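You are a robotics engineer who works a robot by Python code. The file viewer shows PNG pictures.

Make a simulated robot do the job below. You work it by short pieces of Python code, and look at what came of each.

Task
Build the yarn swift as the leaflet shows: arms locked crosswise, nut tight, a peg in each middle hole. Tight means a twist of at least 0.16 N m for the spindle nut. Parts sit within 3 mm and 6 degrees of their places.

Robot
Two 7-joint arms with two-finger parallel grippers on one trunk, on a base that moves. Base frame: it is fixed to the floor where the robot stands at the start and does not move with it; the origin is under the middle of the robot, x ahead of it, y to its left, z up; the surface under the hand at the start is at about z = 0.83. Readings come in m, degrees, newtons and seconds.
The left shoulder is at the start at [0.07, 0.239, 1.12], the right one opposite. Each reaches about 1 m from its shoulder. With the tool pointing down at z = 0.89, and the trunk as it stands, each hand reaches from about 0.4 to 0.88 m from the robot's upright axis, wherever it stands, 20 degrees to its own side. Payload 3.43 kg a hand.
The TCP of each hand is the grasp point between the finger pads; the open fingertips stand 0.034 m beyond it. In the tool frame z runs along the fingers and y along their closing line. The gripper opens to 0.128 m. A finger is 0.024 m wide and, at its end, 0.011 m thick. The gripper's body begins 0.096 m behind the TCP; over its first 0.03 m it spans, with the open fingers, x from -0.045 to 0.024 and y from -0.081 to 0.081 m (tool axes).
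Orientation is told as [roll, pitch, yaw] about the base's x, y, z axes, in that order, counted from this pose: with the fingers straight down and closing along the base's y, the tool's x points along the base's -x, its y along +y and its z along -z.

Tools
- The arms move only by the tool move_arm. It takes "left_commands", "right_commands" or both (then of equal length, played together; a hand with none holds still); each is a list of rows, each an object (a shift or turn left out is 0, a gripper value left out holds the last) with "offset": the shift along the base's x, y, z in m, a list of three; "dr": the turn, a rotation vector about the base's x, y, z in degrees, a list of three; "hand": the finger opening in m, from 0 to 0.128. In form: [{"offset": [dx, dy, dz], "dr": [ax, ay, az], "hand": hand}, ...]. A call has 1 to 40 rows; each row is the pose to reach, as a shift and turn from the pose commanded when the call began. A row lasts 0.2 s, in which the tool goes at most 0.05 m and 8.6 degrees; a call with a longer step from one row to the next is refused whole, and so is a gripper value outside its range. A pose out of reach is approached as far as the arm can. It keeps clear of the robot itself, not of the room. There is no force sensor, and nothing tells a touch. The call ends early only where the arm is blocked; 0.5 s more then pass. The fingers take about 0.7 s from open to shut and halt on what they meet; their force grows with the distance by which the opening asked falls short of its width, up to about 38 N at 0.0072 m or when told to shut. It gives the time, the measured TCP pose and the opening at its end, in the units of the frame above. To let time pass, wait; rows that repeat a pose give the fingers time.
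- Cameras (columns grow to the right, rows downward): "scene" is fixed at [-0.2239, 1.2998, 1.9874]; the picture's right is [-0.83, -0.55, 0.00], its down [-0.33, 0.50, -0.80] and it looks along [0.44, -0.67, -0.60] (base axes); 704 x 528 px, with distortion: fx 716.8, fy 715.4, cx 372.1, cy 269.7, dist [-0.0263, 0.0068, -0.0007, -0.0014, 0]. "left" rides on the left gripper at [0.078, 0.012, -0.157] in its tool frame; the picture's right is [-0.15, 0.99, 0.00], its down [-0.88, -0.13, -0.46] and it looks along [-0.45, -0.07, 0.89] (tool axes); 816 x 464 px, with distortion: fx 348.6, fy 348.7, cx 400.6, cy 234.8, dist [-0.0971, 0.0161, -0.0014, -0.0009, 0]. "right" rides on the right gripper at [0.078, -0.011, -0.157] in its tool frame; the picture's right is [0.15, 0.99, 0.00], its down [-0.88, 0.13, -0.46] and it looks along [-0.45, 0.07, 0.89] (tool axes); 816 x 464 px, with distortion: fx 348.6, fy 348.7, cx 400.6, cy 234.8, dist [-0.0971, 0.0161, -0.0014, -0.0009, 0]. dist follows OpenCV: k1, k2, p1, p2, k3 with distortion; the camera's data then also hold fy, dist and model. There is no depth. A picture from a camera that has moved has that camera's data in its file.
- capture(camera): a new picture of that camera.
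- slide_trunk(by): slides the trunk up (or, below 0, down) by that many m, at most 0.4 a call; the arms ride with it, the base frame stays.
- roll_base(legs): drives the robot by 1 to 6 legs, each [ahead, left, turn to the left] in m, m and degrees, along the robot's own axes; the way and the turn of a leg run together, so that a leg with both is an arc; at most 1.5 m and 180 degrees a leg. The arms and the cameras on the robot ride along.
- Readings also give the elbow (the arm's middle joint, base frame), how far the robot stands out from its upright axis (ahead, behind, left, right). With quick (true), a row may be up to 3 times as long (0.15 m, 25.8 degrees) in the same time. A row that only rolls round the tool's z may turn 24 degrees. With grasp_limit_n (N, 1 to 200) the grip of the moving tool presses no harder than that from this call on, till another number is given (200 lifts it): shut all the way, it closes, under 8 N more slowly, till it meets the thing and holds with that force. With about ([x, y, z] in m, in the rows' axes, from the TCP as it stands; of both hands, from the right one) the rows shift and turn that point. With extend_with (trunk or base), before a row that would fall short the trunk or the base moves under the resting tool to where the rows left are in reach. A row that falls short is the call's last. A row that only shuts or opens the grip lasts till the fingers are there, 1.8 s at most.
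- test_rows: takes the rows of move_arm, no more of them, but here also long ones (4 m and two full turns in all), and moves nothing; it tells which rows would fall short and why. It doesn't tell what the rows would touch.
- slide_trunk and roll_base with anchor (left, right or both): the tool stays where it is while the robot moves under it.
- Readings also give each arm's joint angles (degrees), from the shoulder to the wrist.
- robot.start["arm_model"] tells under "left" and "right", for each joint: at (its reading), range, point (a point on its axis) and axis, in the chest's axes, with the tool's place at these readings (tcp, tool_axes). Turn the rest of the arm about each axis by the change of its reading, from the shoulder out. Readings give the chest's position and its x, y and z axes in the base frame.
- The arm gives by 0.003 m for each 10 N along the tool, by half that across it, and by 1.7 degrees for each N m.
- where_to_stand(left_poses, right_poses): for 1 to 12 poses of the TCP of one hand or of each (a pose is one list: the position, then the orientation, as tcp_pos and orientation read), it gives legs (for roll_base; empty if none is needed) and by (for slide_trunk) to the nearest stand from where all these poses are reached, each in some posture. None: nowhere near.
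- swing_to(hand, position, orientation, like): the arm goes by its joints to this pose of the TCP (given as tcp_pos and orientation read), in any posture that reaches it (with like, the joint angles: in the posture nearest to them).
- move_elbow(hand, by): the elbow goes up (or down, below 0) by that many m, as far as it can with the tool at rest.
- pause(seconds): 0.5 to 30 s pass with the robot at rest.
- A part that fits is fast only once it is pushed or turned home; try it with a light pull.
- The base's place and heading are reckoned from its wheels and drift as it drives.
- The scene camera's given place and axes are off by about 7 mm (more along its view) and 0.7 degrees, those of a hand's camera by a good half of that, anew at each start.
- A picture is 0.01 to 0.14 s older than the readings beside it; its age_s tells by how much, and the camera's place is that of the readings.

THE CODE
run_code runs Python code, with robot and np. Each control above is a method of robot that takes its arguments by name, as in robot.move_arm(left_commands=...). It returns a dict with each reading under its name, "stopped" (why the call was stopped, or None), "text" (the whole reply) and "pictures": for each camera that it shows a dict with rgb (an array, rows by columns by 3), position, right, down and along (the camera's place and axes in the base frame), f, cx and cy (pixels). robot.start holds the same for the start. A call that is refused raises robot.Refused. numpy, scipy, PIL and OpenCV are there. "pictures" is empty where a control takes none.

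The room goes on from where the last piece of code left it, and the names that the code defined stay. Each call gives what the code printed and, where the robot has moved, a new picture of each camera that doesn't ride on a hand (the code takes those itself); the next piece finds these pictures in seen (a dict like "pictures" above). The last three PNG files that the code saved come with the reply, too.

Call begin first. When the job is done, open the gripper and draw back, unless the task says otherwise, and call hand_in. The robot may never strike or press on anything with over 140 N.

Request:
begin()

```text
The code runs in /workdir/runs/start0.
time_s: 0.0
left_tcp_pos: [0.6364, 0.343, 1.1916]
left_orientation: [0.0, 0.0, -0.1]
left_opening: 0.128
left_joint angles: [117.4, 41.6, -87.0, 74.9, 105.3, -115.3, 37.3]
left_elbow: [0.3714, 0.4972, 1.278]
right_tcp_pos: [0.5044, -0.137, 1.1304]
right_orientation: [0.0, 0.2, 0.0]
right_opening: 0.128
right_joint angles: [103.5, 31.2, -66.9, 108.5, -68.0, 113.8, -95.7]
right_elbow: [0.4367, -0.4353, 1.2175]
trunk travel left (down, up): [-0.6, 0.34]
robot x, y, heading: [-0.0004, -0.0007, -0.1]
stands out: [0.695, 0.299, 0.574, 0.514]
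chest position: [0.0043, 0.0006, 1.1183]
chest axes: [[1.0, 0.0, -0.0043], [0.0, 1.0, -0.0006], [0.0043, 0.0006, 1.0]]
at 0 s; pictures: scene
```

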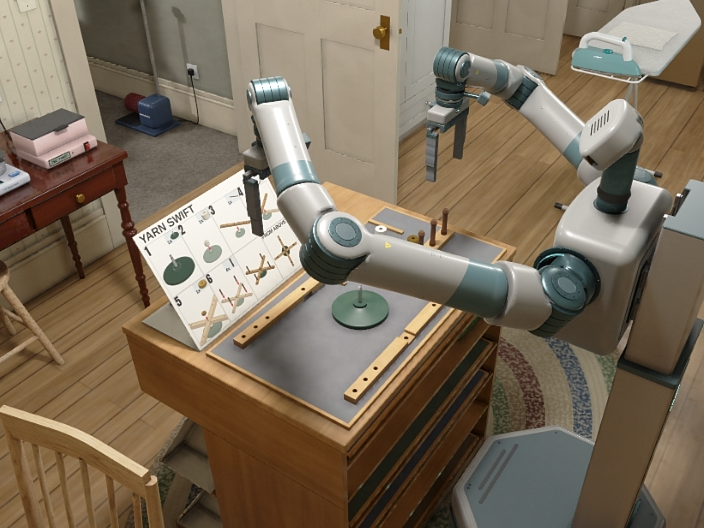

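```python
from PIL import Image
import cv2
def save(p,name,scale=1):
    im=Image.fromarray(p['rgb'] if isinstance(p,dict) else p)
    if scale!=1: im=im.resize((int(im.width*scale),int(im.height*scale)),Image.LANCZOS)
    im.save(name)
r=robot.capture(camera='left'); print(r['text']); pl=r['pictures']['left']; save(pl,'l.png',1.5)
r=robot.capture(camera='right'); print(r['text']); pr=r['pictures']['right']; save(pr,'r.png',1.5)
print({k:v for k,v in pr.items() if k!='rgb'})
save(robot.start['pictures']['scene'],'s.png',2)
print(robot.start['arm_model'])
```

```text
taken
taken
{'position': array([ 0.4261, -0.1487,  1.2876]), 'right': array([-0.1461,  0.9892, -0.    ]), 'down': array([0.8813, 0.1301, 0.4544]), 'along': array([ 0.4495,  0.0663, -0.8908]), 'f': 348.6, 'cx': 400.6, 'cy': 234.8, 'fy': 348.7, 'dist': array([-0.0971,  0.0161, -0.0014, -0.0009,  0.    ]), 'model': 'radial', 'age_s': 0.017}
{'left': {'at': [117.35, 41.6, -86.96, 74.88, 105.28, -115.26, 37.3], 'range': [[-66.0, 170.0], [-23.0, 147.0], [-147.0, 147.0], [2.0, 144.0], [-164.0, 164.0], [-115.0, 115.0], [-172.0, 172.0]], 'point': [[0.0652, 0.1626, 0.0007], [0.0652, 0.2388, 0.0008], [0.1503, 0.3241, 0.0453], [0.3674, 0.4988, 0.1609], [0.4607, 0.4671, 0.2153], [0.6247, 0.3417, 0.3142], [0.6251, 0.3417, 0.2592]], 'axis': [[0.0, -1.0, -0.0006], [-0.4633, -0.0005, 0.8862], [-0.6627, -0.6638, -0.3468], [0.4938, -0.0391, -0.8687], [-0.7164, 0.5479, -0.4319], [-0.6056, -0.7958, -0.0049], [-0.0075, -0.0004, 1.0]], 'slides': [False, False, False, False, False, False, False], 'tcp': [0.6265, 0.3418, 0.0782], 'tool_axes': [[-1.0, -0.0006, -0.0076], [-0.0006, 1.0, 0.0004], [0.0075, 0.0004, -1.0]]}, 'right': {'at': [103.49, 31.25, -66.94, 108.47, -68.04, 113.79, -95.74], 'range': [[-66.0, 170.0], [-23.0, 147.0], [-147.0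, 147.0], [2.0, 144.0], [-164.0, 164.0], [-115.0, 115.0], [-172.0, 172.0]], 'point': [[0.0652, -0.1639, 0.0006], [0.0652, -0.2401, 0.0005], [0.1719, -0.3068, 0.0266], [0.4331, -0.4367, 0.1035], [0.4721, -0.3466, 0.1584], [0.4924, -0.1382, 0.251], [0.4928, -0.1382, 0.196]], 'axis': [[0.0, -1.0, -0.0006], [0.2375, 0.0006, -0.9714], [0.8305, -0.5189, 0.2027], [-0.4158, -0.3353, 0.8454], [0.0885, 0.9102, 0.4046], [-0.995, 0.1, -0.0074], [0.0074, 0.0005, -1.0]], 'slides': [False, False, False, False, False, False, False], 'tcp': [0.4941, -0.1381, 0.015], 'tool_axes': [[-1.0, 0.0, -0.0074], [0.0, 1.0, 0.0005], [0.0074, 0.0005, -1.0]]}}
at 0 s; pictures: l.png, r.png, s.png
```

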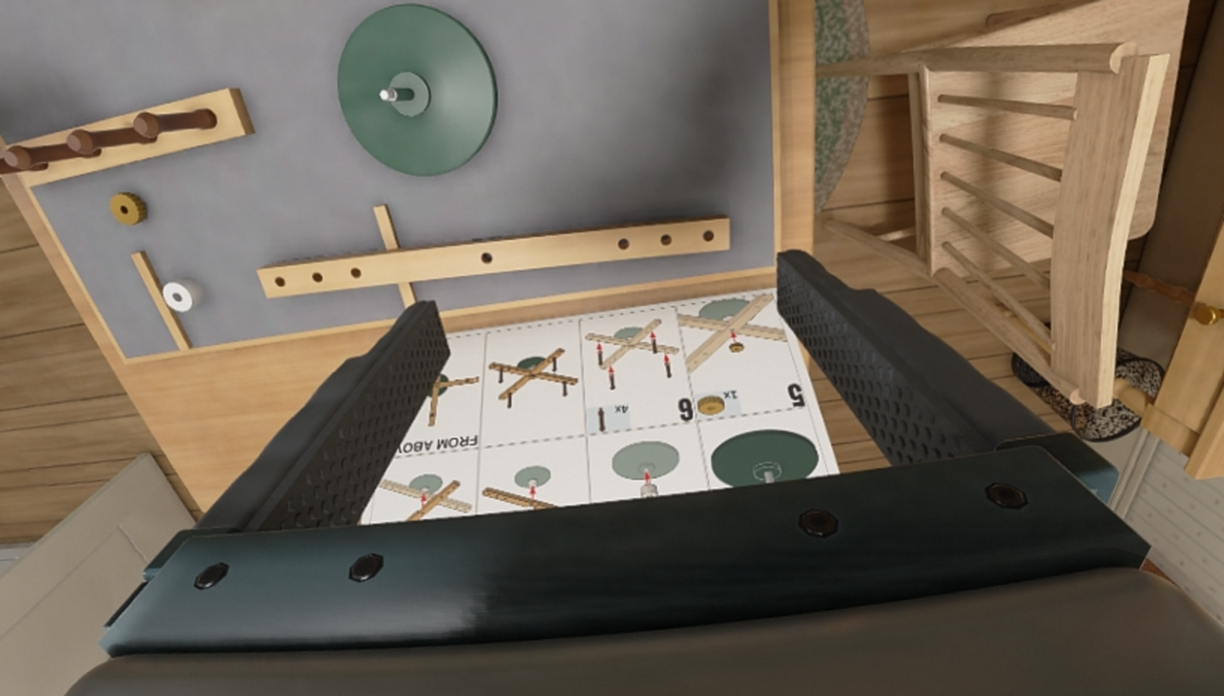

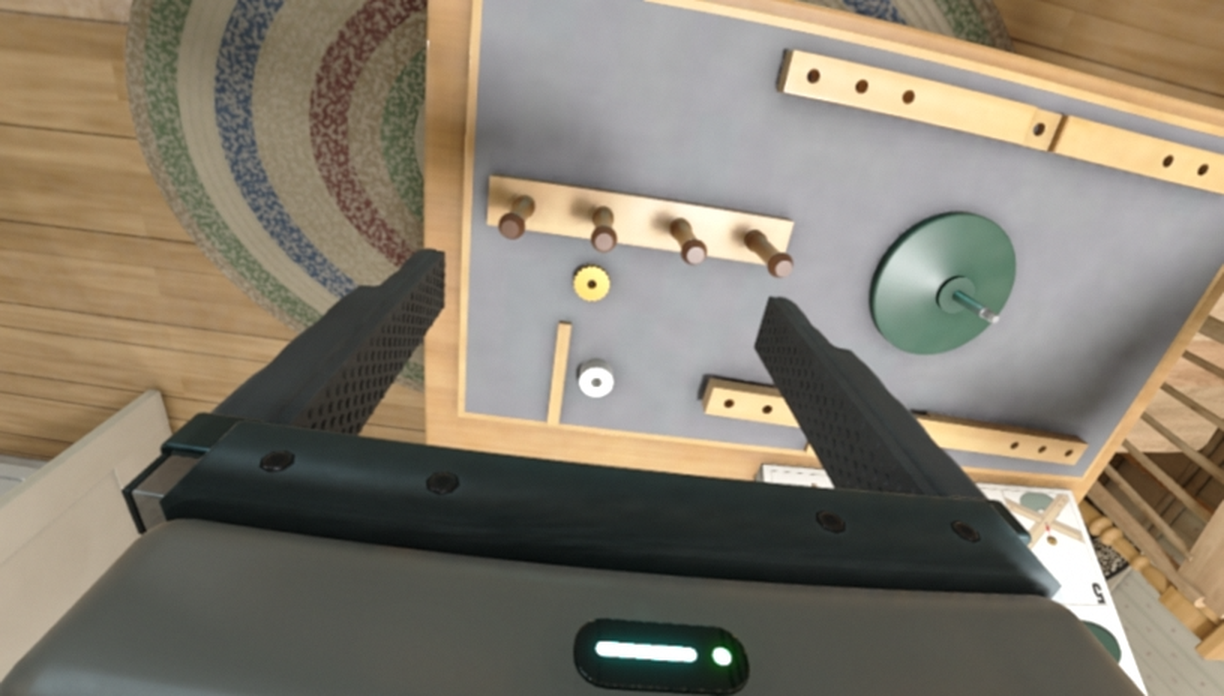

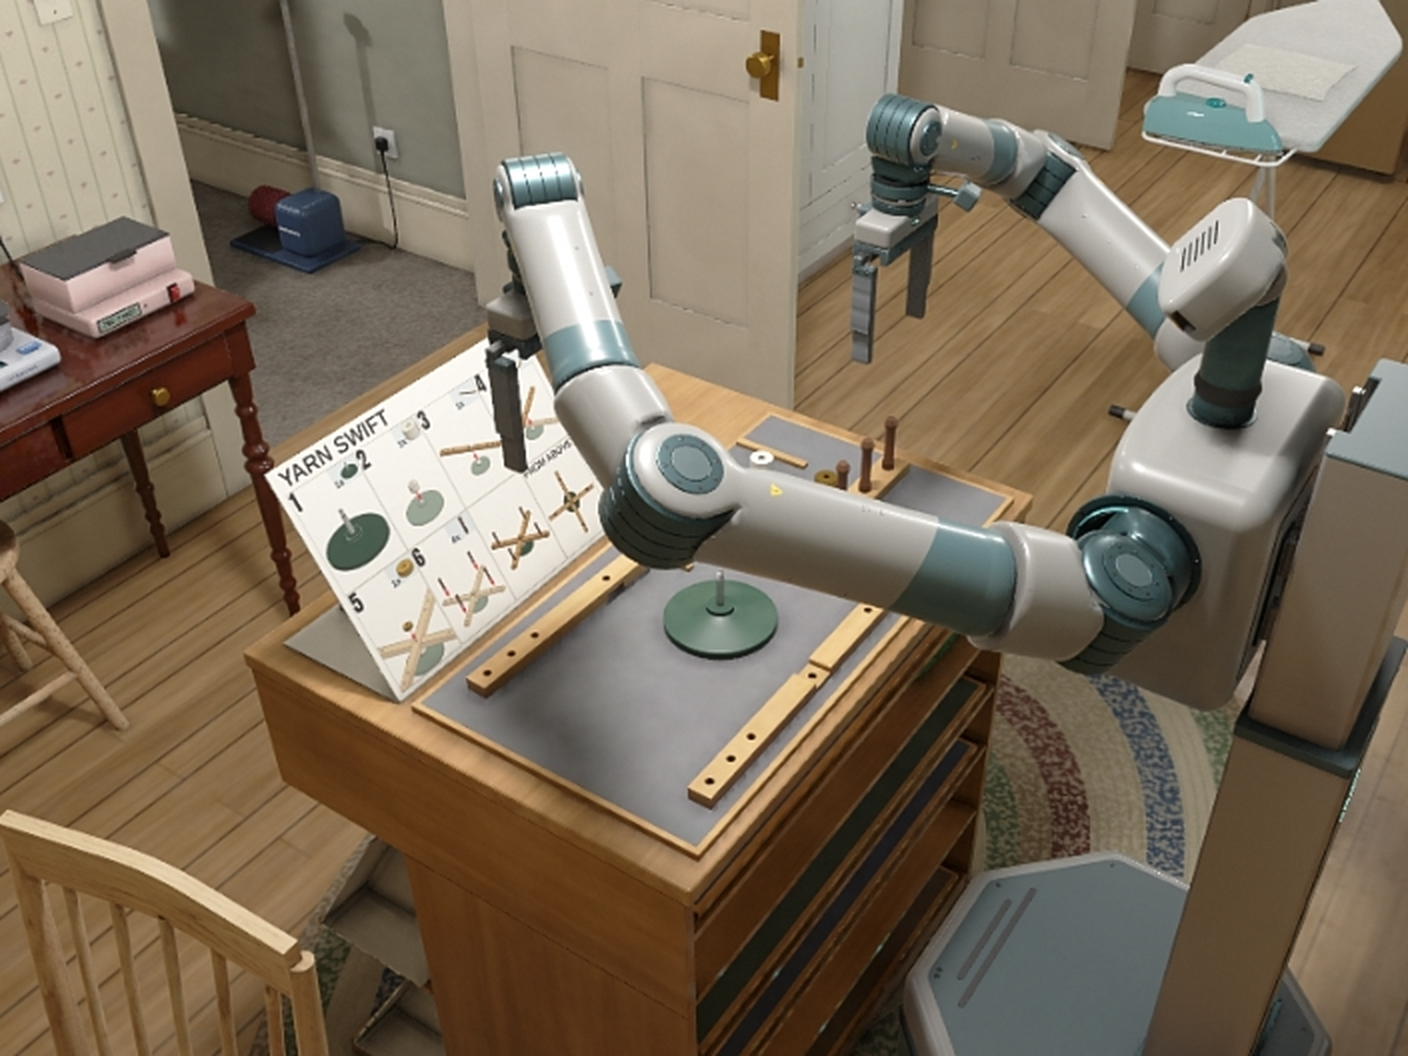

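```python
from scipy.spatial.transform import Rotation as Rot
np.set_printoptions(precision=4,suppress=True)
R0=np.diag([-1.,1,-1])
def ori2R(o): return Rot.from_euler('xyz',o,degrees=True).as_matrix()@R0
def R2ori(R): return Rot.from_matrix(R@R0.T).as_euler('xyz',degrees=True)
def Kof(p): return np.array([[p['f'],0,p['cx']],[0,p.get('fy',p['f']),p['cy']],[0,0,1.]])
def Rc(p):
    M=np.stack([p['right'],p['down'],p['along']],1).astype(float)
    U,_,Vt=np.linalg.svd(M); return U@Vt
def ray(p,uv):
    uv=np.array(uv,float).reshape(-1,1,2)
    n=cv2.undistortPointsIter(uv,Kof(p),np.array(p['dist'],float),None,None,(cv2.TERM_CRITERIA_COUNT|cv2.TERM_CRITERIA_EPS,50,1e-9)).reshape(-1,2)
    d=np.c_[n,np.ones(len(n))]@Rc(p).T
    return d/np.linalg.norm(d,axis=1,keepdims=True)
def onz(p,uv,z):
    d=ray(p,uv); o=np.array(p['position']); t=(z-o[2])/d[:,2]
    return (o+d*t[:,None]).squeeze()
def proj(p,X):
    X=np.array(X,float).reshape(-1,3); Y=(X-np.array(p['position']))@Rc(p)
    return cv2.projectPoints(Y,np.zeros(3),np.zeros(3),Kof(p),np.array(p['dist'],float))[0].reshape(-1,2).squeeze()
def tri(obs):
    A=np.zeros((3,3));b=np.zeros(3)
    for p,uv in obs:
        d=ray(p,uv)[0];M=np.eye(3)-np.outer(d,d);A+=M;b+=M@np.array(p['position'])
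    X=np.linalg.solve(A,b)
    return X,[np.round(proj(p,X)-uv,1) for p,uv in obs]
ps=robot.start['pictures']['scene']
print(robot.start.keys())
for n,(a,b) in {'spindle top':((386,95),(994,319)),'nut':((124,209),(591,284)),'washer':((177,297),(596,382)),'armB h1':((280,282),(728,404)),'armB h6':((708,236),(1069,453)),'peg4':((146,125),(782,266))}.items():
    print(n,tri([(pl,np.array(a)/1.5),(pr,np.array(b)/1.5)]))
print('leaflet bl',onz(ps,(200,350),0.83), onz(pl,(776/1.5,290/1.5),0.83), onz(pr,(762/1.5,465/1.5),0.83))
print(onz(pr,np.array([(813,76),(861,86),(908,97),(1039,128),(1167,161),(1203,170)])/1.5,0.85))
```

```text
dict_keys(['stopped', 'text', 'time_s', 'left_tcp_pos', 'left_orientation', 'left_opening', 'left_joint angles', 'left_elbow', 'right_tcp_pos', 'right_orientation', 'right_opening', 'right_joint angles', 'right_elbow', 'trunk travel left (down, up)', 'robot x, y, heading', 'stands out', 'chest position', 'chest axes', 'pictures', 'arm_model'])
spindle top (array([0.5364, 0.1919, 0.9172]), [array([0. , 0.1]), array([ 0.1, -0.1])])
nut (array([ 0.5808, -0.1348,  0.8531]), [array([ 0. , -0.3]), array([-0.1,  0.3])])
washer (array([ 0.6763, -0.1171,  0.8588]), [array([ 0.2, -1. ]), array([-0.4,  1. ])])
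armB h1 (array([0.6778, 0.0115, 0.8661]), [array([ 0.1, -0.9]), array([-0.4,  0.9])])
armB h6 (array([0.7008, 0.4387, 0.8477]), [array([ 0.2, -1. ]), array([-0.5,  0.7])])
peg4 (array([ 0.5195, -0.0037,  0.9301]), [array([-0.1, -0.6]), array([-0.3,  0.5])])
leaflet bl [0.7857 0.5039 0.83  ] [0.7751 0.5101 0.83  ] [0.7713 0.0852 0.83  ]
[[0.3886 0.0101 0.85  ]
 [0.3884 0.05   0.85  ]
 [0.3887 0.0906 0.85  ]
 [0.3881 0.2133 0.85  ]
 [0.3882 0.3505 0.85  ]
 [0.3881 0.3918 0.85  ]]
at 0 s; pictures: none, as the robot has not moved
```

```python
S={'last':robot.start}
CMD={h:(np.array(robot.start[h+'_tcp_pos'],float),ori2R(robot.start[h+'_orientation'])) for h in('left','right')}
def upd(r):
    if 'left_tcp_pos' in r: S['last']=r
    return r
def meas(h):
    r=S['last']; return np.array(r[h+'_tcp_pos'],float),ori2R(r[h+'_orientation'])
def resync(h): CMD[h]=meas(h)
def show(h):
    r=S['last']; print(h,'t',r['time_s'],'pos',r[h+'_tcp_pos'],'ori',r[h+'_orientation'],'open',r[h+'_opening'],'q',r[h+'_joint angles'],'stopped',r['stopped'])
def mkrows(h,wps,step=0.035,astep=7.5):
    p0,Rr=CMD[h]; rows=[]; pp,Rp=p0,Rr
    for w in wps:
        p=np.array(w[0],float) if w[0] is not None else pp
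        R=Rp if (len(w)<2 or w[1] is None) else (w[1] if np.ndim(w[1])==2 else ori2R(w[1]))
        g=w[2] if len(w)>2 else None
        rv=Rot.from_matrix(R@Rp.T).as_rotvec()
        n=max(1,int(np.ceil(np.linalg.norm(p-pp)/step-1e-9)),int(np.ceil(np.degrees(np.linalg.norm(rv))/astep-1e-9)))
        for i in range(1,n+1):
            Ri=Rot.from_rotvec(rv*i/n).as_matrix()@Rp
            row={'offset':[float(x) for x in pp+(p-pp)*i/n-p0],'dr':[float(x) for x in Rot.from_matrix(Ri@Rr.T).as_rotvec(degrees=True)]}
            if g is not None: row['hand']=float(g)
            rows.append(row)
        pp,Rp=p,R
    return rows,(pp,Rp)
def path(h,wps,step=0.035,astep=7.5,v=True,**kw):
    rows,end=mkrows(h,wps,step,astep)
    r=upd(robot.move_arm(**{h+'_commands':rows},**kw))
    if r['stopped']:
        print('STOPPED',r['stopped']); print(r['text']); resync(h)
    else: CMD[h]=end
    if v: show(h)
    return r
def go(h,p=None,o=None,g=None,**kw): return path(h,[(p,o,g)],**kw)
def test(h,wps,**kw):
    rows,_=mkrows(h,wps,**kw); r=robot.test_rows(**{h+'_commands':rows}); print(r['text']); return r
def cap(c,name=None,scale=1.5):
    p=robot.capture(camera=c)['pictures'][c]
    if name: save(p,name,scale)
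    return p
def crop(p,c,w,name,scale=6,h=None):
    h=h or w
    x0=int(round(c[0]-w/2));y0=int(round(c[1]-h/2))
    im=Image.fromarray(p['rgb']).crop((x0,y0,x0+w,y0+h)).resize((w*scale,h*scale),Image.BICUBIC); im.save(name); return x0,y0
test('left',[([0.68,0.30,1.11],[0,-45,0])])
r=go('left',[0.68,0.30,1.11],[0,-45,0]); print(r['text'])
p1=cap('left'); save(np.ascontiguousarray(p1['rgb'][::-1,::-1]),'l.png',2)
```

```text
every row is in reach
left t 2.8 pos [0.6792, 0.2989, 1.1098] ori [0.0, -44.9, 0.2] open 0.128 q [110.0, 55.3, -89.8, 115.4, 67.9, -78.1, 62.6] stopped None
time_s: 2.8
left_tcp_pos: [0.6792, 0.2989, 1.1098]
left_orientation: [0.0, -44.9, 0.2]
left_opening: 0.128
left_joint angles: [110.0, 55.3, -89.8, 115.4, 67.9, -78.1, 62.6]
left_elbow: [0.3213, 0.5719, 1.2108]
right_tcp_pos: [0.5048, -0.1368, 1.1306]
right_orientation: [-0.1, 0.2, 0.0]
right_opening: 0.128
right_joint angles: [103.5, 31.2, -67.0, 108.3, -68.1, 113.9, -95.9]
right_elbow: [0.4394, -0.4359, 1.2212]
left joints allow a turn about the tool's z of: [240.0, -110.0]
trunk travel left (down, up): [-0.6, 0.34]
robot x, y, heading: [-0.0004, -0.0007, -0.1]
stands out: [0.713, 0.299, 0.645, 0.513]
chest position: [0.004, 0.0008, 1.1182]
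chest axes: [[1.0, 0.0, -0.004], [0.0, 1.0, -0.0007], [0.004, 0.0007, 1.0]]
at 3 s; pictures: scene, l.png
```

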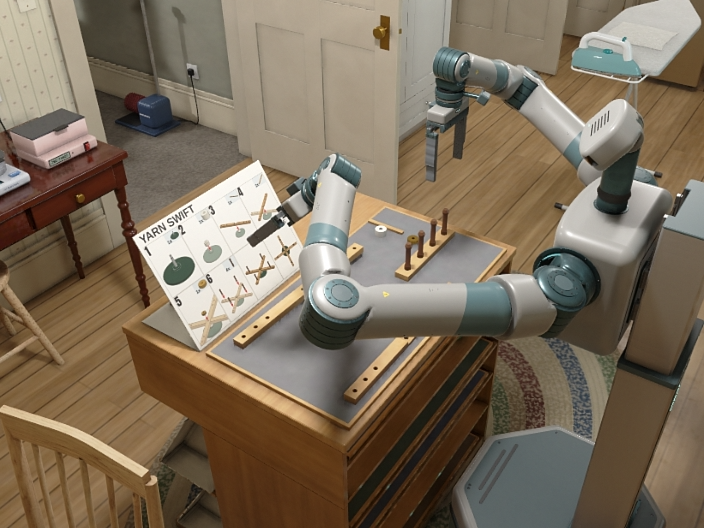

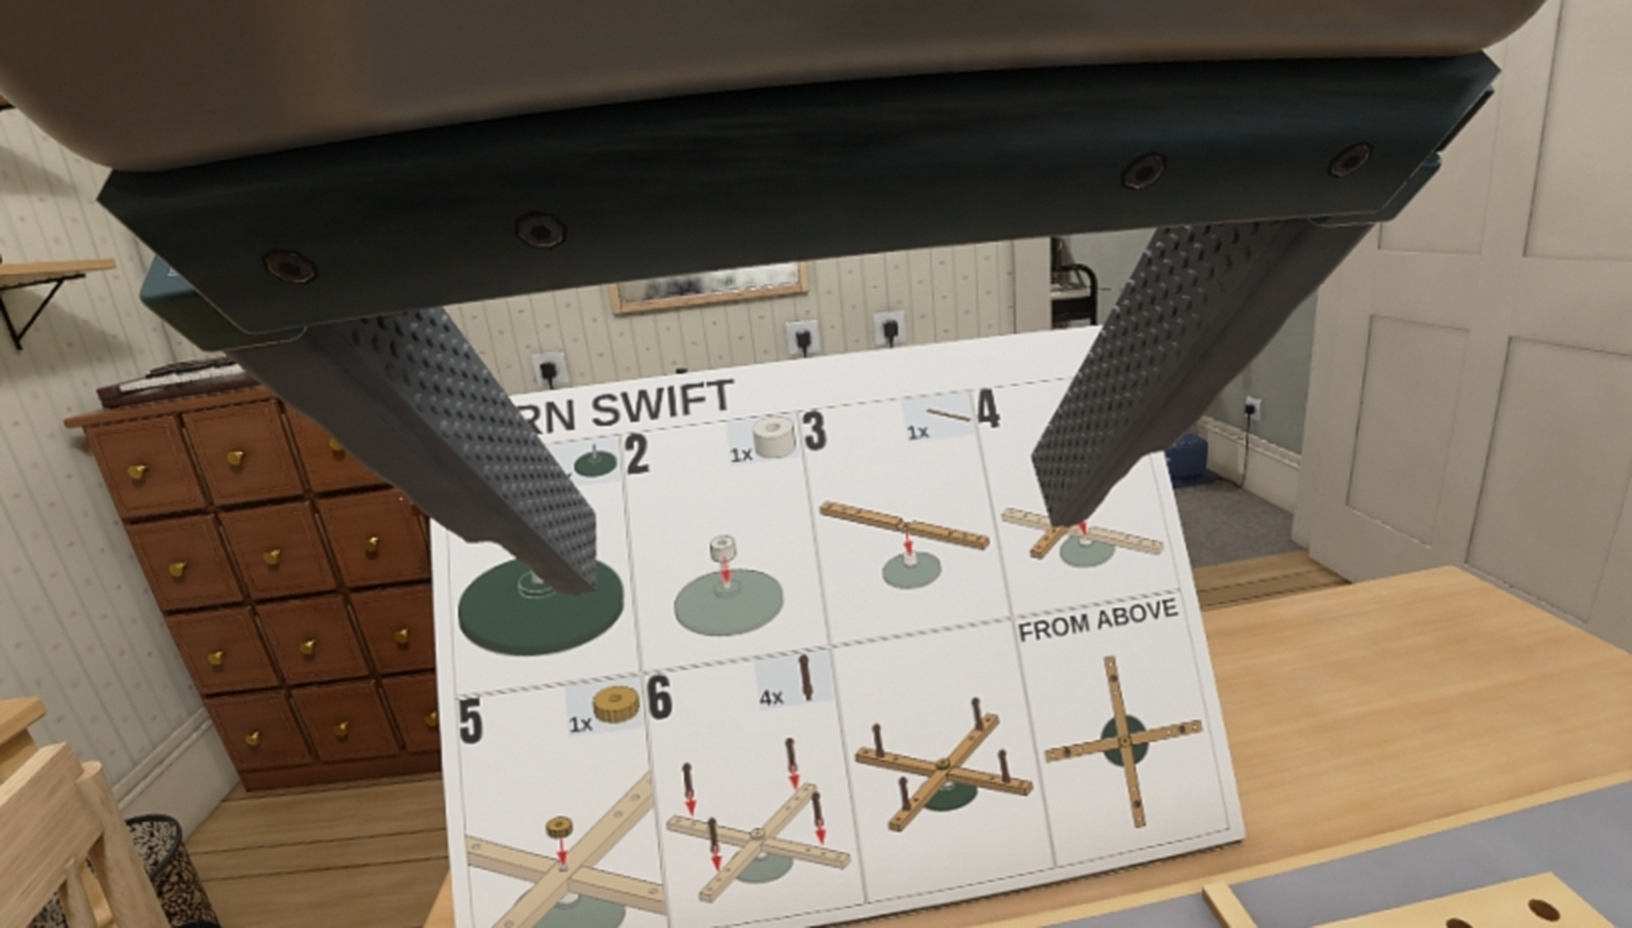

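```python
r=go('left',[0.76,0.22,1.13],[0,-52,0])
p2=cap('left'); im=np.ascontiguousarray(p2['rgb'][::-1,::-1]); save(im[150:464,150:650],'l.png',3)
```

```text
left t 4.2 pos [0.7593, 0.2193, 1.1297] ori [-0.3, -51.7, 0.6] open 0.128 q [107.1, 42.0, -89.0, 104.6, 58.6, -75.8, 66.8] stopped None
at 4 s; pictures: scene, l.png
```

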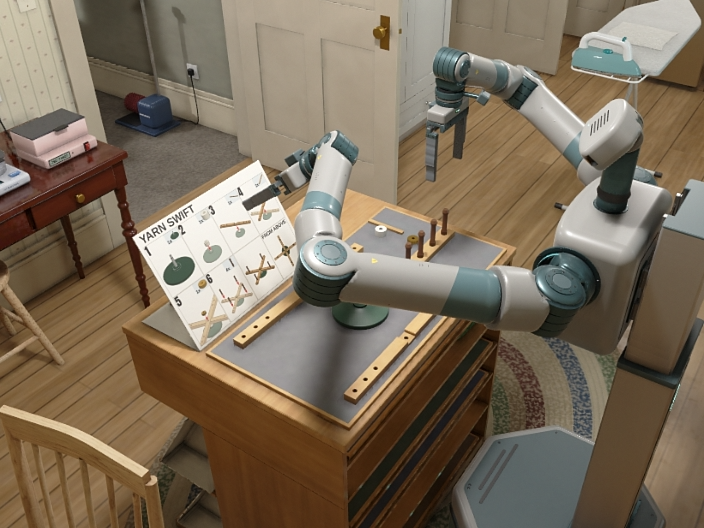

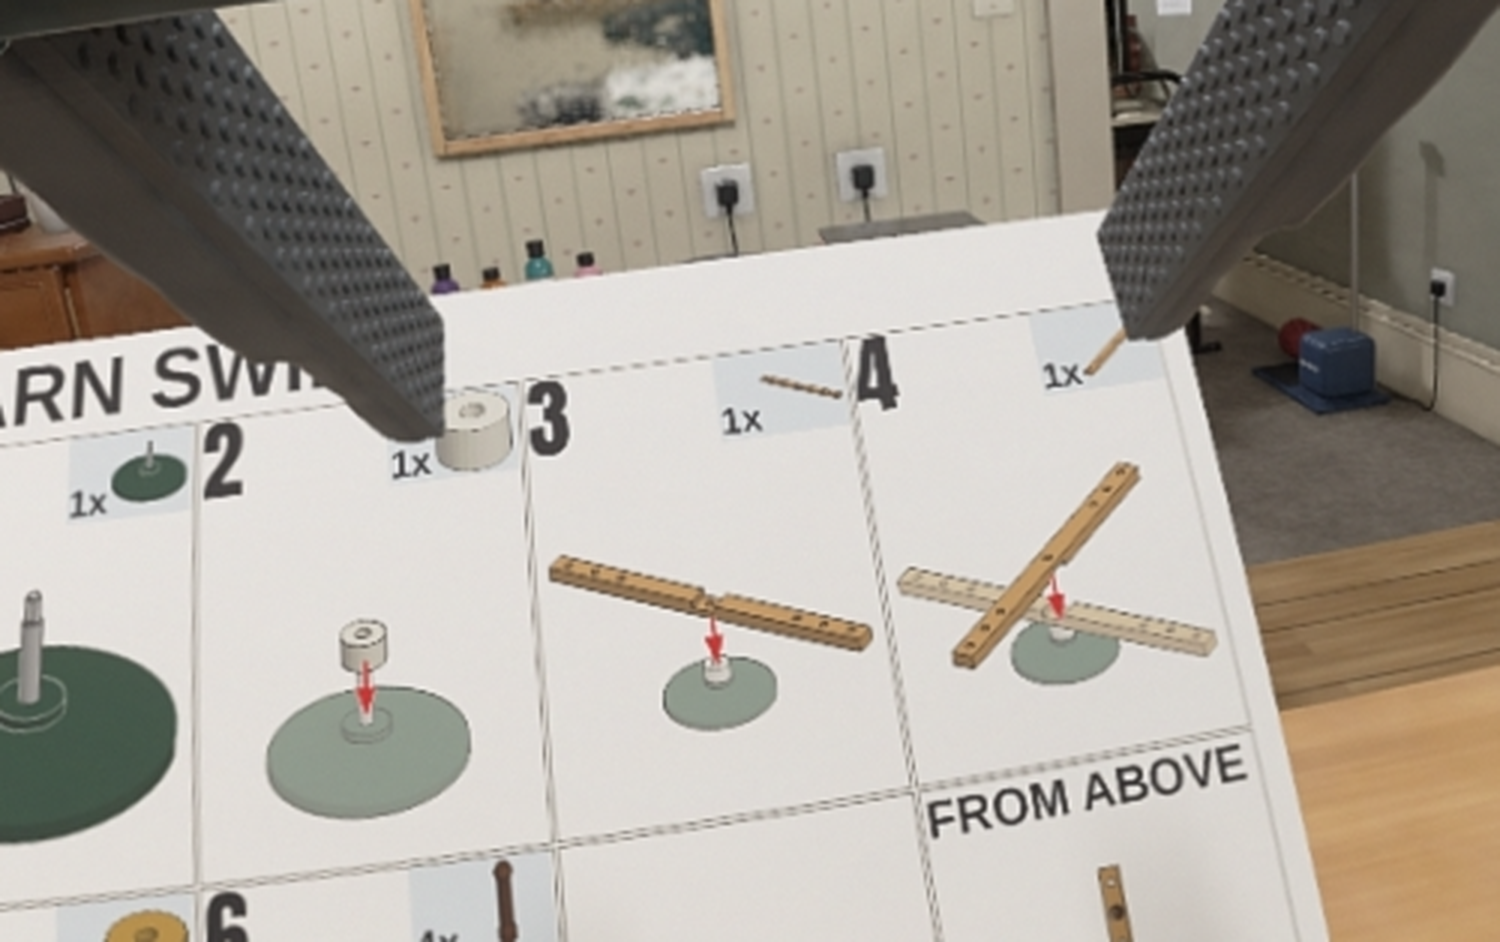

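```python
VL=[]
def view(h,L,name=None):
    p=cap(h,name); p['tp'],p['tR']=meas(h); p['cmd']=CMD[h]; L.append(p); return p
r=path('left',[([0.66,0.24,1.10],[0,-10,0]),([0.62,0.22,1.03],[0,0,0])])
view('left',VL,'a.png')
r=go('left',[0.60,0.24,1.03],[0,10,50])
view('left',VL,'b.png')
r=go('left',[0.56,0.20,1.03],[0,10,-50])
view('left',VL,'c.png')
```

```text
left t 6.5 pos [0.6192, 0.2201, 1.0304] ori [-0.1, -0.1, 0.4] open 0.128 q [105.6, 39.2, -90.2, 96.3, 102.9, -98.0, 58.3] stopped None
left t 8.4 pos [0.5982, 0.2397, 1.0313] ori [0.0, 10.2, 50.3] open 0.128 q [106.5, 43.7, -92.2, 94.7, 112.5, -95.7, 103.1] stopped None
left t 11.9 pos [0.5589, 0.1988, 1.0312] ori [-0.1, 10.3, -50.0] open 0.128 q [111.3, 35.4, -97.3, 102.0, 110.7, -101.1, 16.1] stopped None
at 12 s; pictures: scene, a.png, b.png, c.png
```

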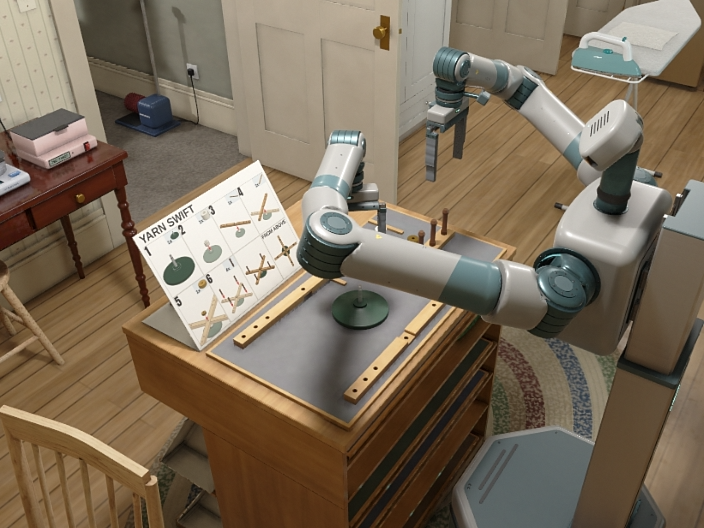

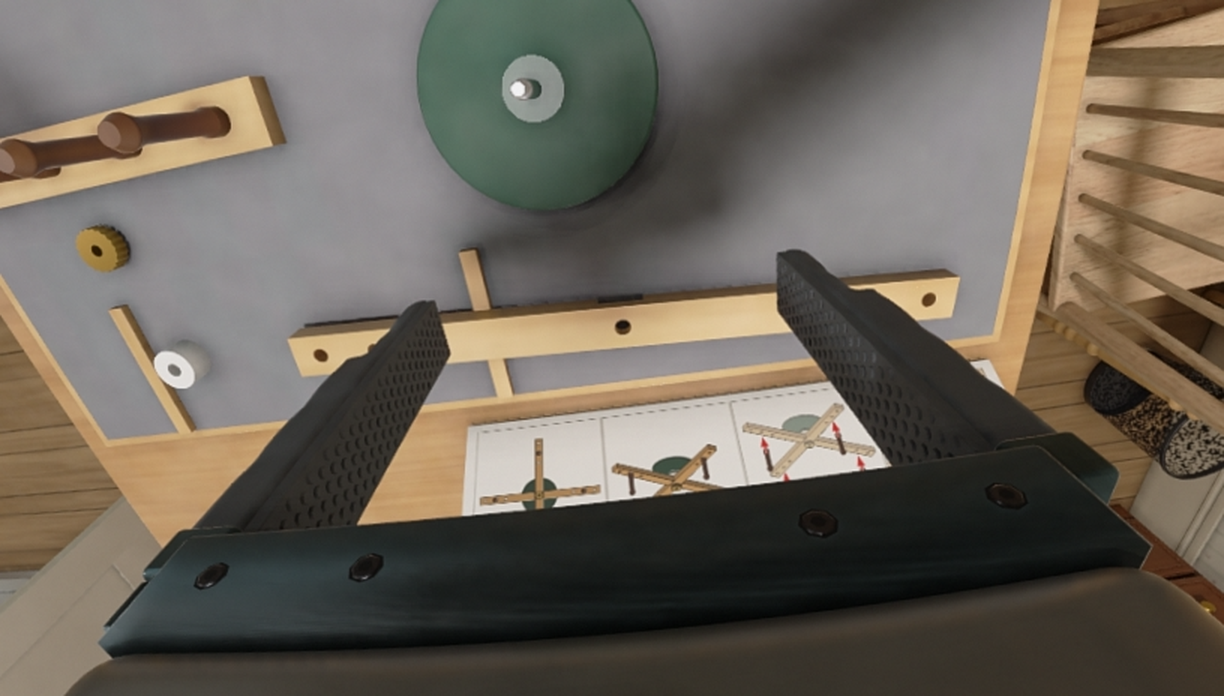

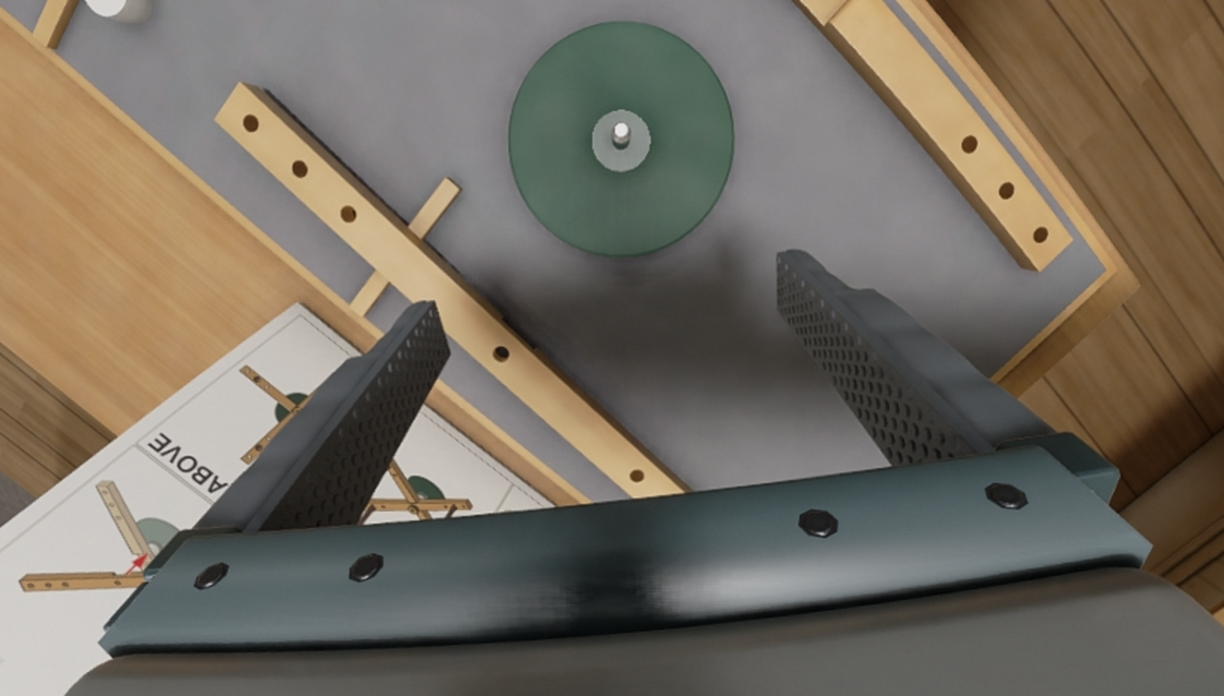

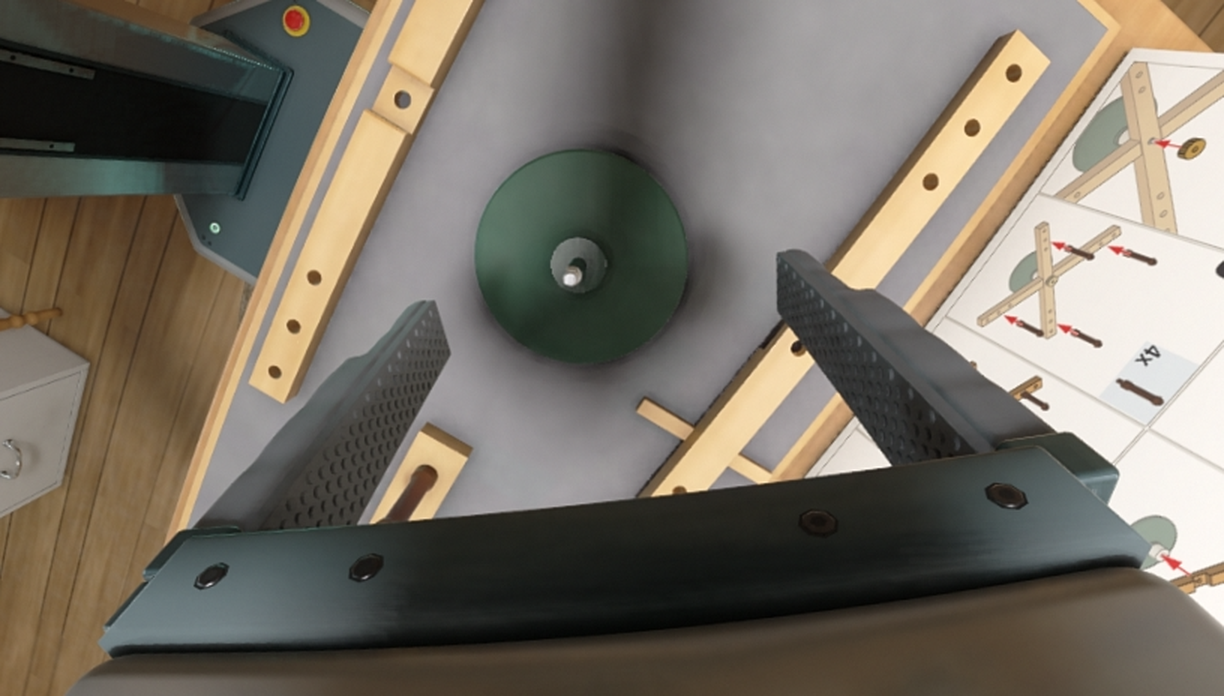

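```python
r=go('left',[0.47,0.24,1.02],[0,10,0]); view('left',VL,'a.png')
r=go('left',[0.56,0.22,1.06],[0,20,0]); view('left',VL,'b.png')
r=go('left',[0.66,0.22,1.00],[0,-15,0]); view('left',VL,'c.png')
r=go('left',[0.56,0.27,1.04],[0,0,85]); view('left',VL,'d.png')
r=go('left',[0.55,0.14,1.05],[0,0,-40]); view('left',VL)
r=go('left',[0.55,0.12,1.05],[0,0,-90]); view('left',VL,'e.png')
```

```text
left t 13.9 pos [0.4693, 0.2385, 1.0206] ori [0.0, 9.8, 0.4] open 0.128 q [116.3, 48.5, -101.8, 118.4, 117.9, -92.6, 68.5] stopped None
left t 15.1 pos [0.5603, 0.2171, 1.0625] ori [-0.2, 20.3, 0.2] open 0.128 q [113.9, 35.9, -102.2, 89.9, 125.6, -104.1, 54.9] stopped None
left t 16.7 pos [0.6583, 0.2192, 1.0002] ori [-0.2, -14.9, -0.1] open 0.128 q [111.7, 40.4, -103.9, 102.3, 93.0, -79.4, 60.9] stopped None
left t 19.7 pos [0.5575, 0.2698, 1.0402] ori [-0.1, -0.1, 85.1] open 0.128 q [121.3, 47.3, -108.4, 107.6, 111.2, -88.9, 141.8] stopped None
left t 23.7 pos [0.5481, 0.1397, 1.0524] ori [0.2, 0.2, -40.1] open 0.128 q [111.0, 33.8, -91.4, 106.9, 109.4, -94.8, 33.6] stopped None
left t 25.7 pos [0.5493, 0.1187, 1.0527] ori [-0.4, 0.1, -90.0] open 0.128 q [107.1, 31.3, -86.4, 105.9, 107.6, -97.8, -13.8] stopped None
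at 26 s; pictures: scene, c.png, d.png, e.png
```

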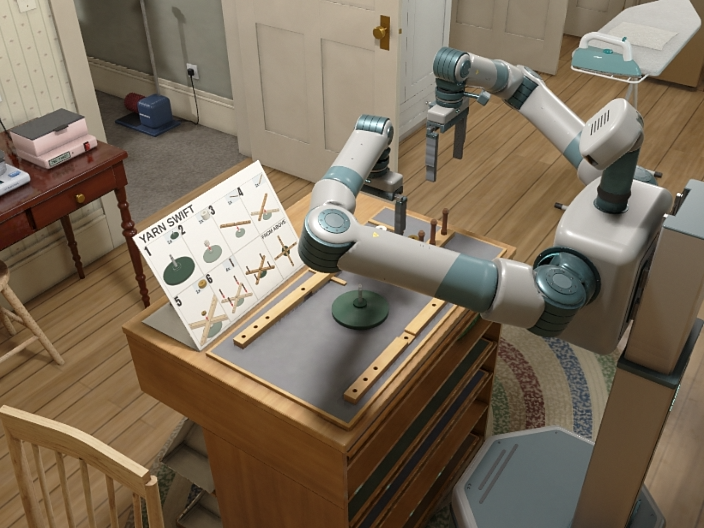

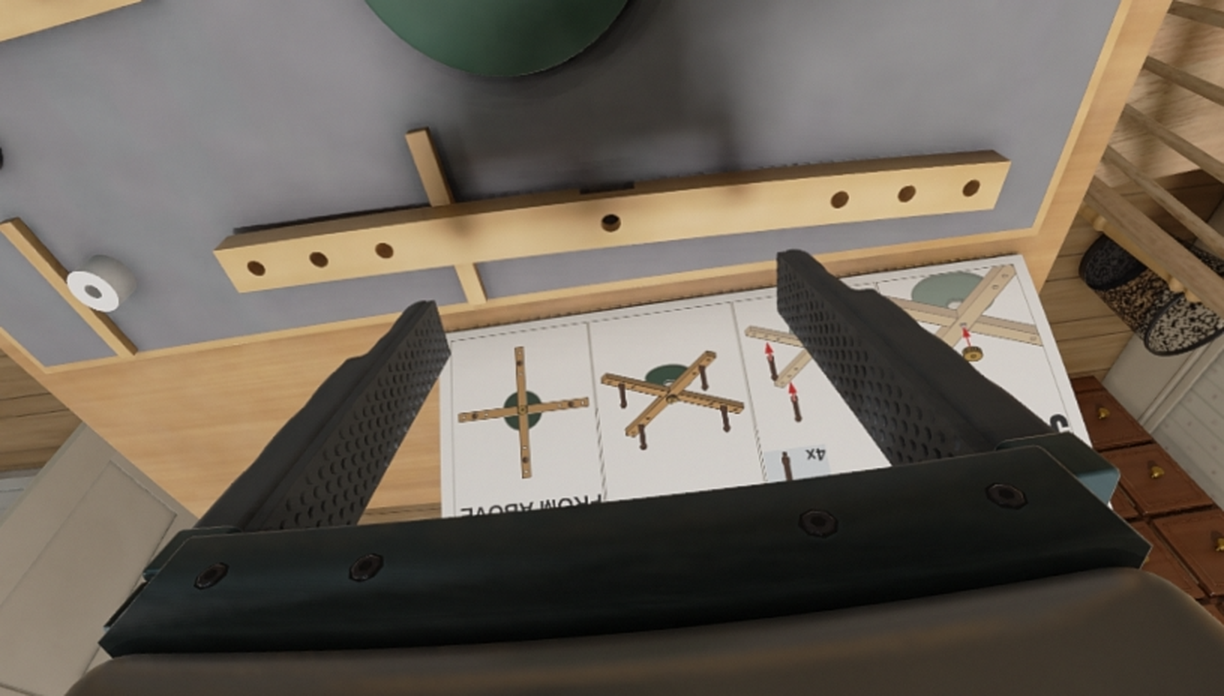

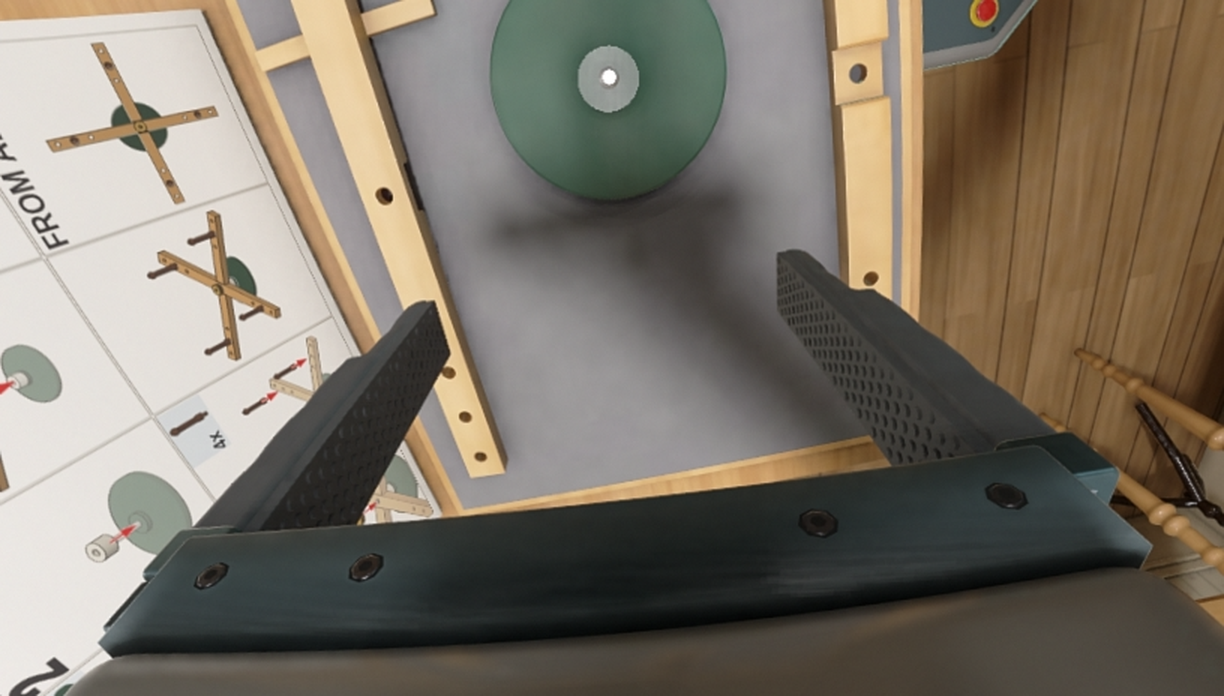

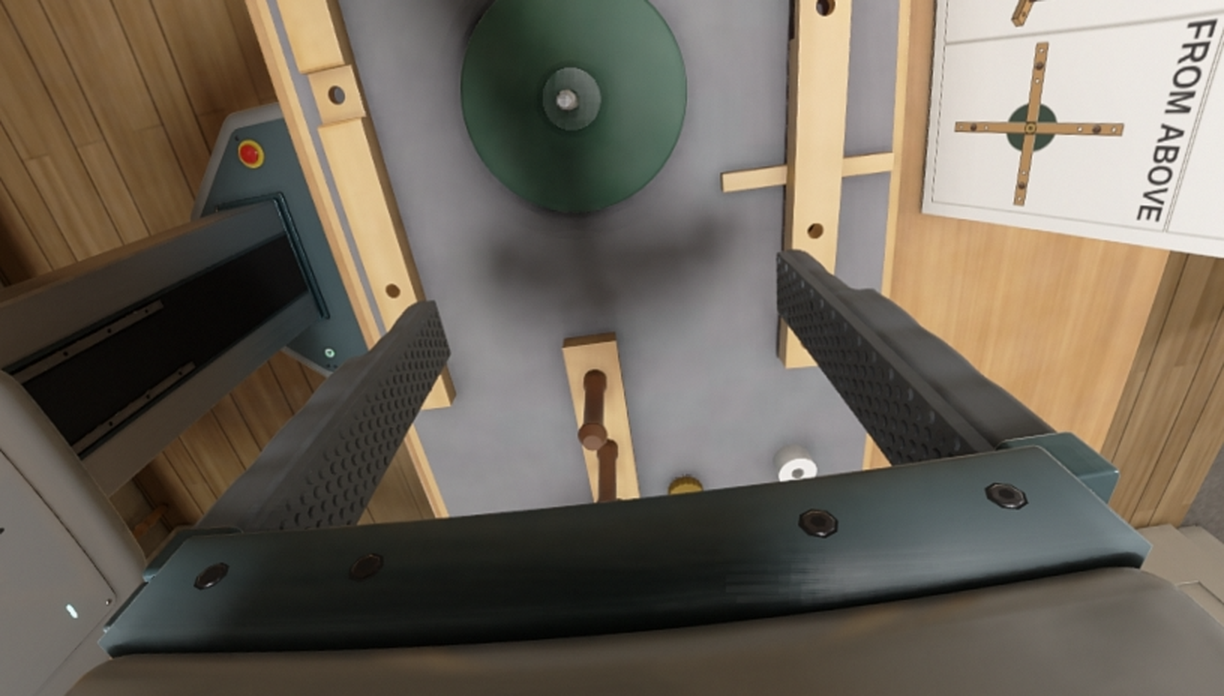

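```python
r=go('left',[0.50,0.50,1.10],[0,0,0])
VR=[]
r=go('right',[0.62,-0.10,1.04],[0,0,0]); view('right',VR,'a.png')
r=go('right',[0.60,0.06,1.04],[0,5,30]); view('right',VR)
r=go('right',[0.55,0.12,1.05],[0,5,90]); view('right',VR,'b.png')
r=go('right',[0.55,0.22,1.05],[0,10,60]); view('right',VR)
r=go('right',[0.48,0.15,1.03],[0,10,0]); view('right',VR)
r=go('right',[0.66,0.12,1.01],[0,-12,0]); view('right',VR)
r=go('right',[0.56,0.06,1.05],[0,10,-45]); view('right',VR)
r=go('right',[0.57,-0.06,1.05],[0,0,-80]); view('right',VR,'c.png')
```

```text
left t 28.7 pos [0.4987, 0.5012, 1.0986] ori [-0.3, 0.0, 0.1] open 0.128 q [117.7, 71.5, -90.8, 100.6, 104.2, -112.9, 32.1] stopped None
right t 31.0 pos [0.618, -0.1005, 1.0391] ori [-0.1, 0.2, 0.0] open 0.128 q [104.5, 25.8, -87.4, 92.0, -76.7, 98.3, -112.6] stopped None
right t 32.5 pos [0.5969, 0.0604, 1.0415] ori [0.0, 4.9, 30.0] open 0.128 q [103.8, 4.9, -85.5, 77.5, -74.3, 101.6, -135.4] stopped None
right t 34.4 pos [0.5593, 0.1065, 1.0466] ori [0.0, 4.7, 76.3] open 0.128 q [94.8, -2.9, -69.8, 80.1, -88.0, 115.1, -172.0] stopped None
right t 35.9 pos [0.5587, 0.2066, 1.0475] ori [-1.2, 10.0, 46.0] open 0.128 q [107.2, -18.3, -89.0, 53.2, -70.9, 105.3, -153.0] stopped None
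right t 38.0 pos [0.488, 0.1349, 1.0287] ori [-1.4, 9.6, -14.1] open 0.128 q [108.7, -0.1, -91.6, 87.5, -61.8, 88.7, -79.0] stopped None
right t 39.8 pos [0.6717, 0.1062, 1.0079] ori [3.8, -11.5, -14.0] open 0.128 q [108.1, 0.4, -98.9, 73.4, -81.7, 82.2, -94.1] stopped None
right t 41.7 pos [0.5691, 0.0466, 1.0476] ori [-1.3, 9.4, -59.2] open 0.128 q [111.1, 12.8, -95.3, 88.0, -61.7, 84.6, -47.0] stopped None
right t 43.3 pos [0.5805, -0.0735, 1.0475] ori [1.1, 0.0, -93.9] open 0.128 q [119.1, 23.4, -105.5, 98.7, -65.3, 83.1, -15.9] stopped None
at 43 s; pictures: scene, a.png, b.png, c.png
```

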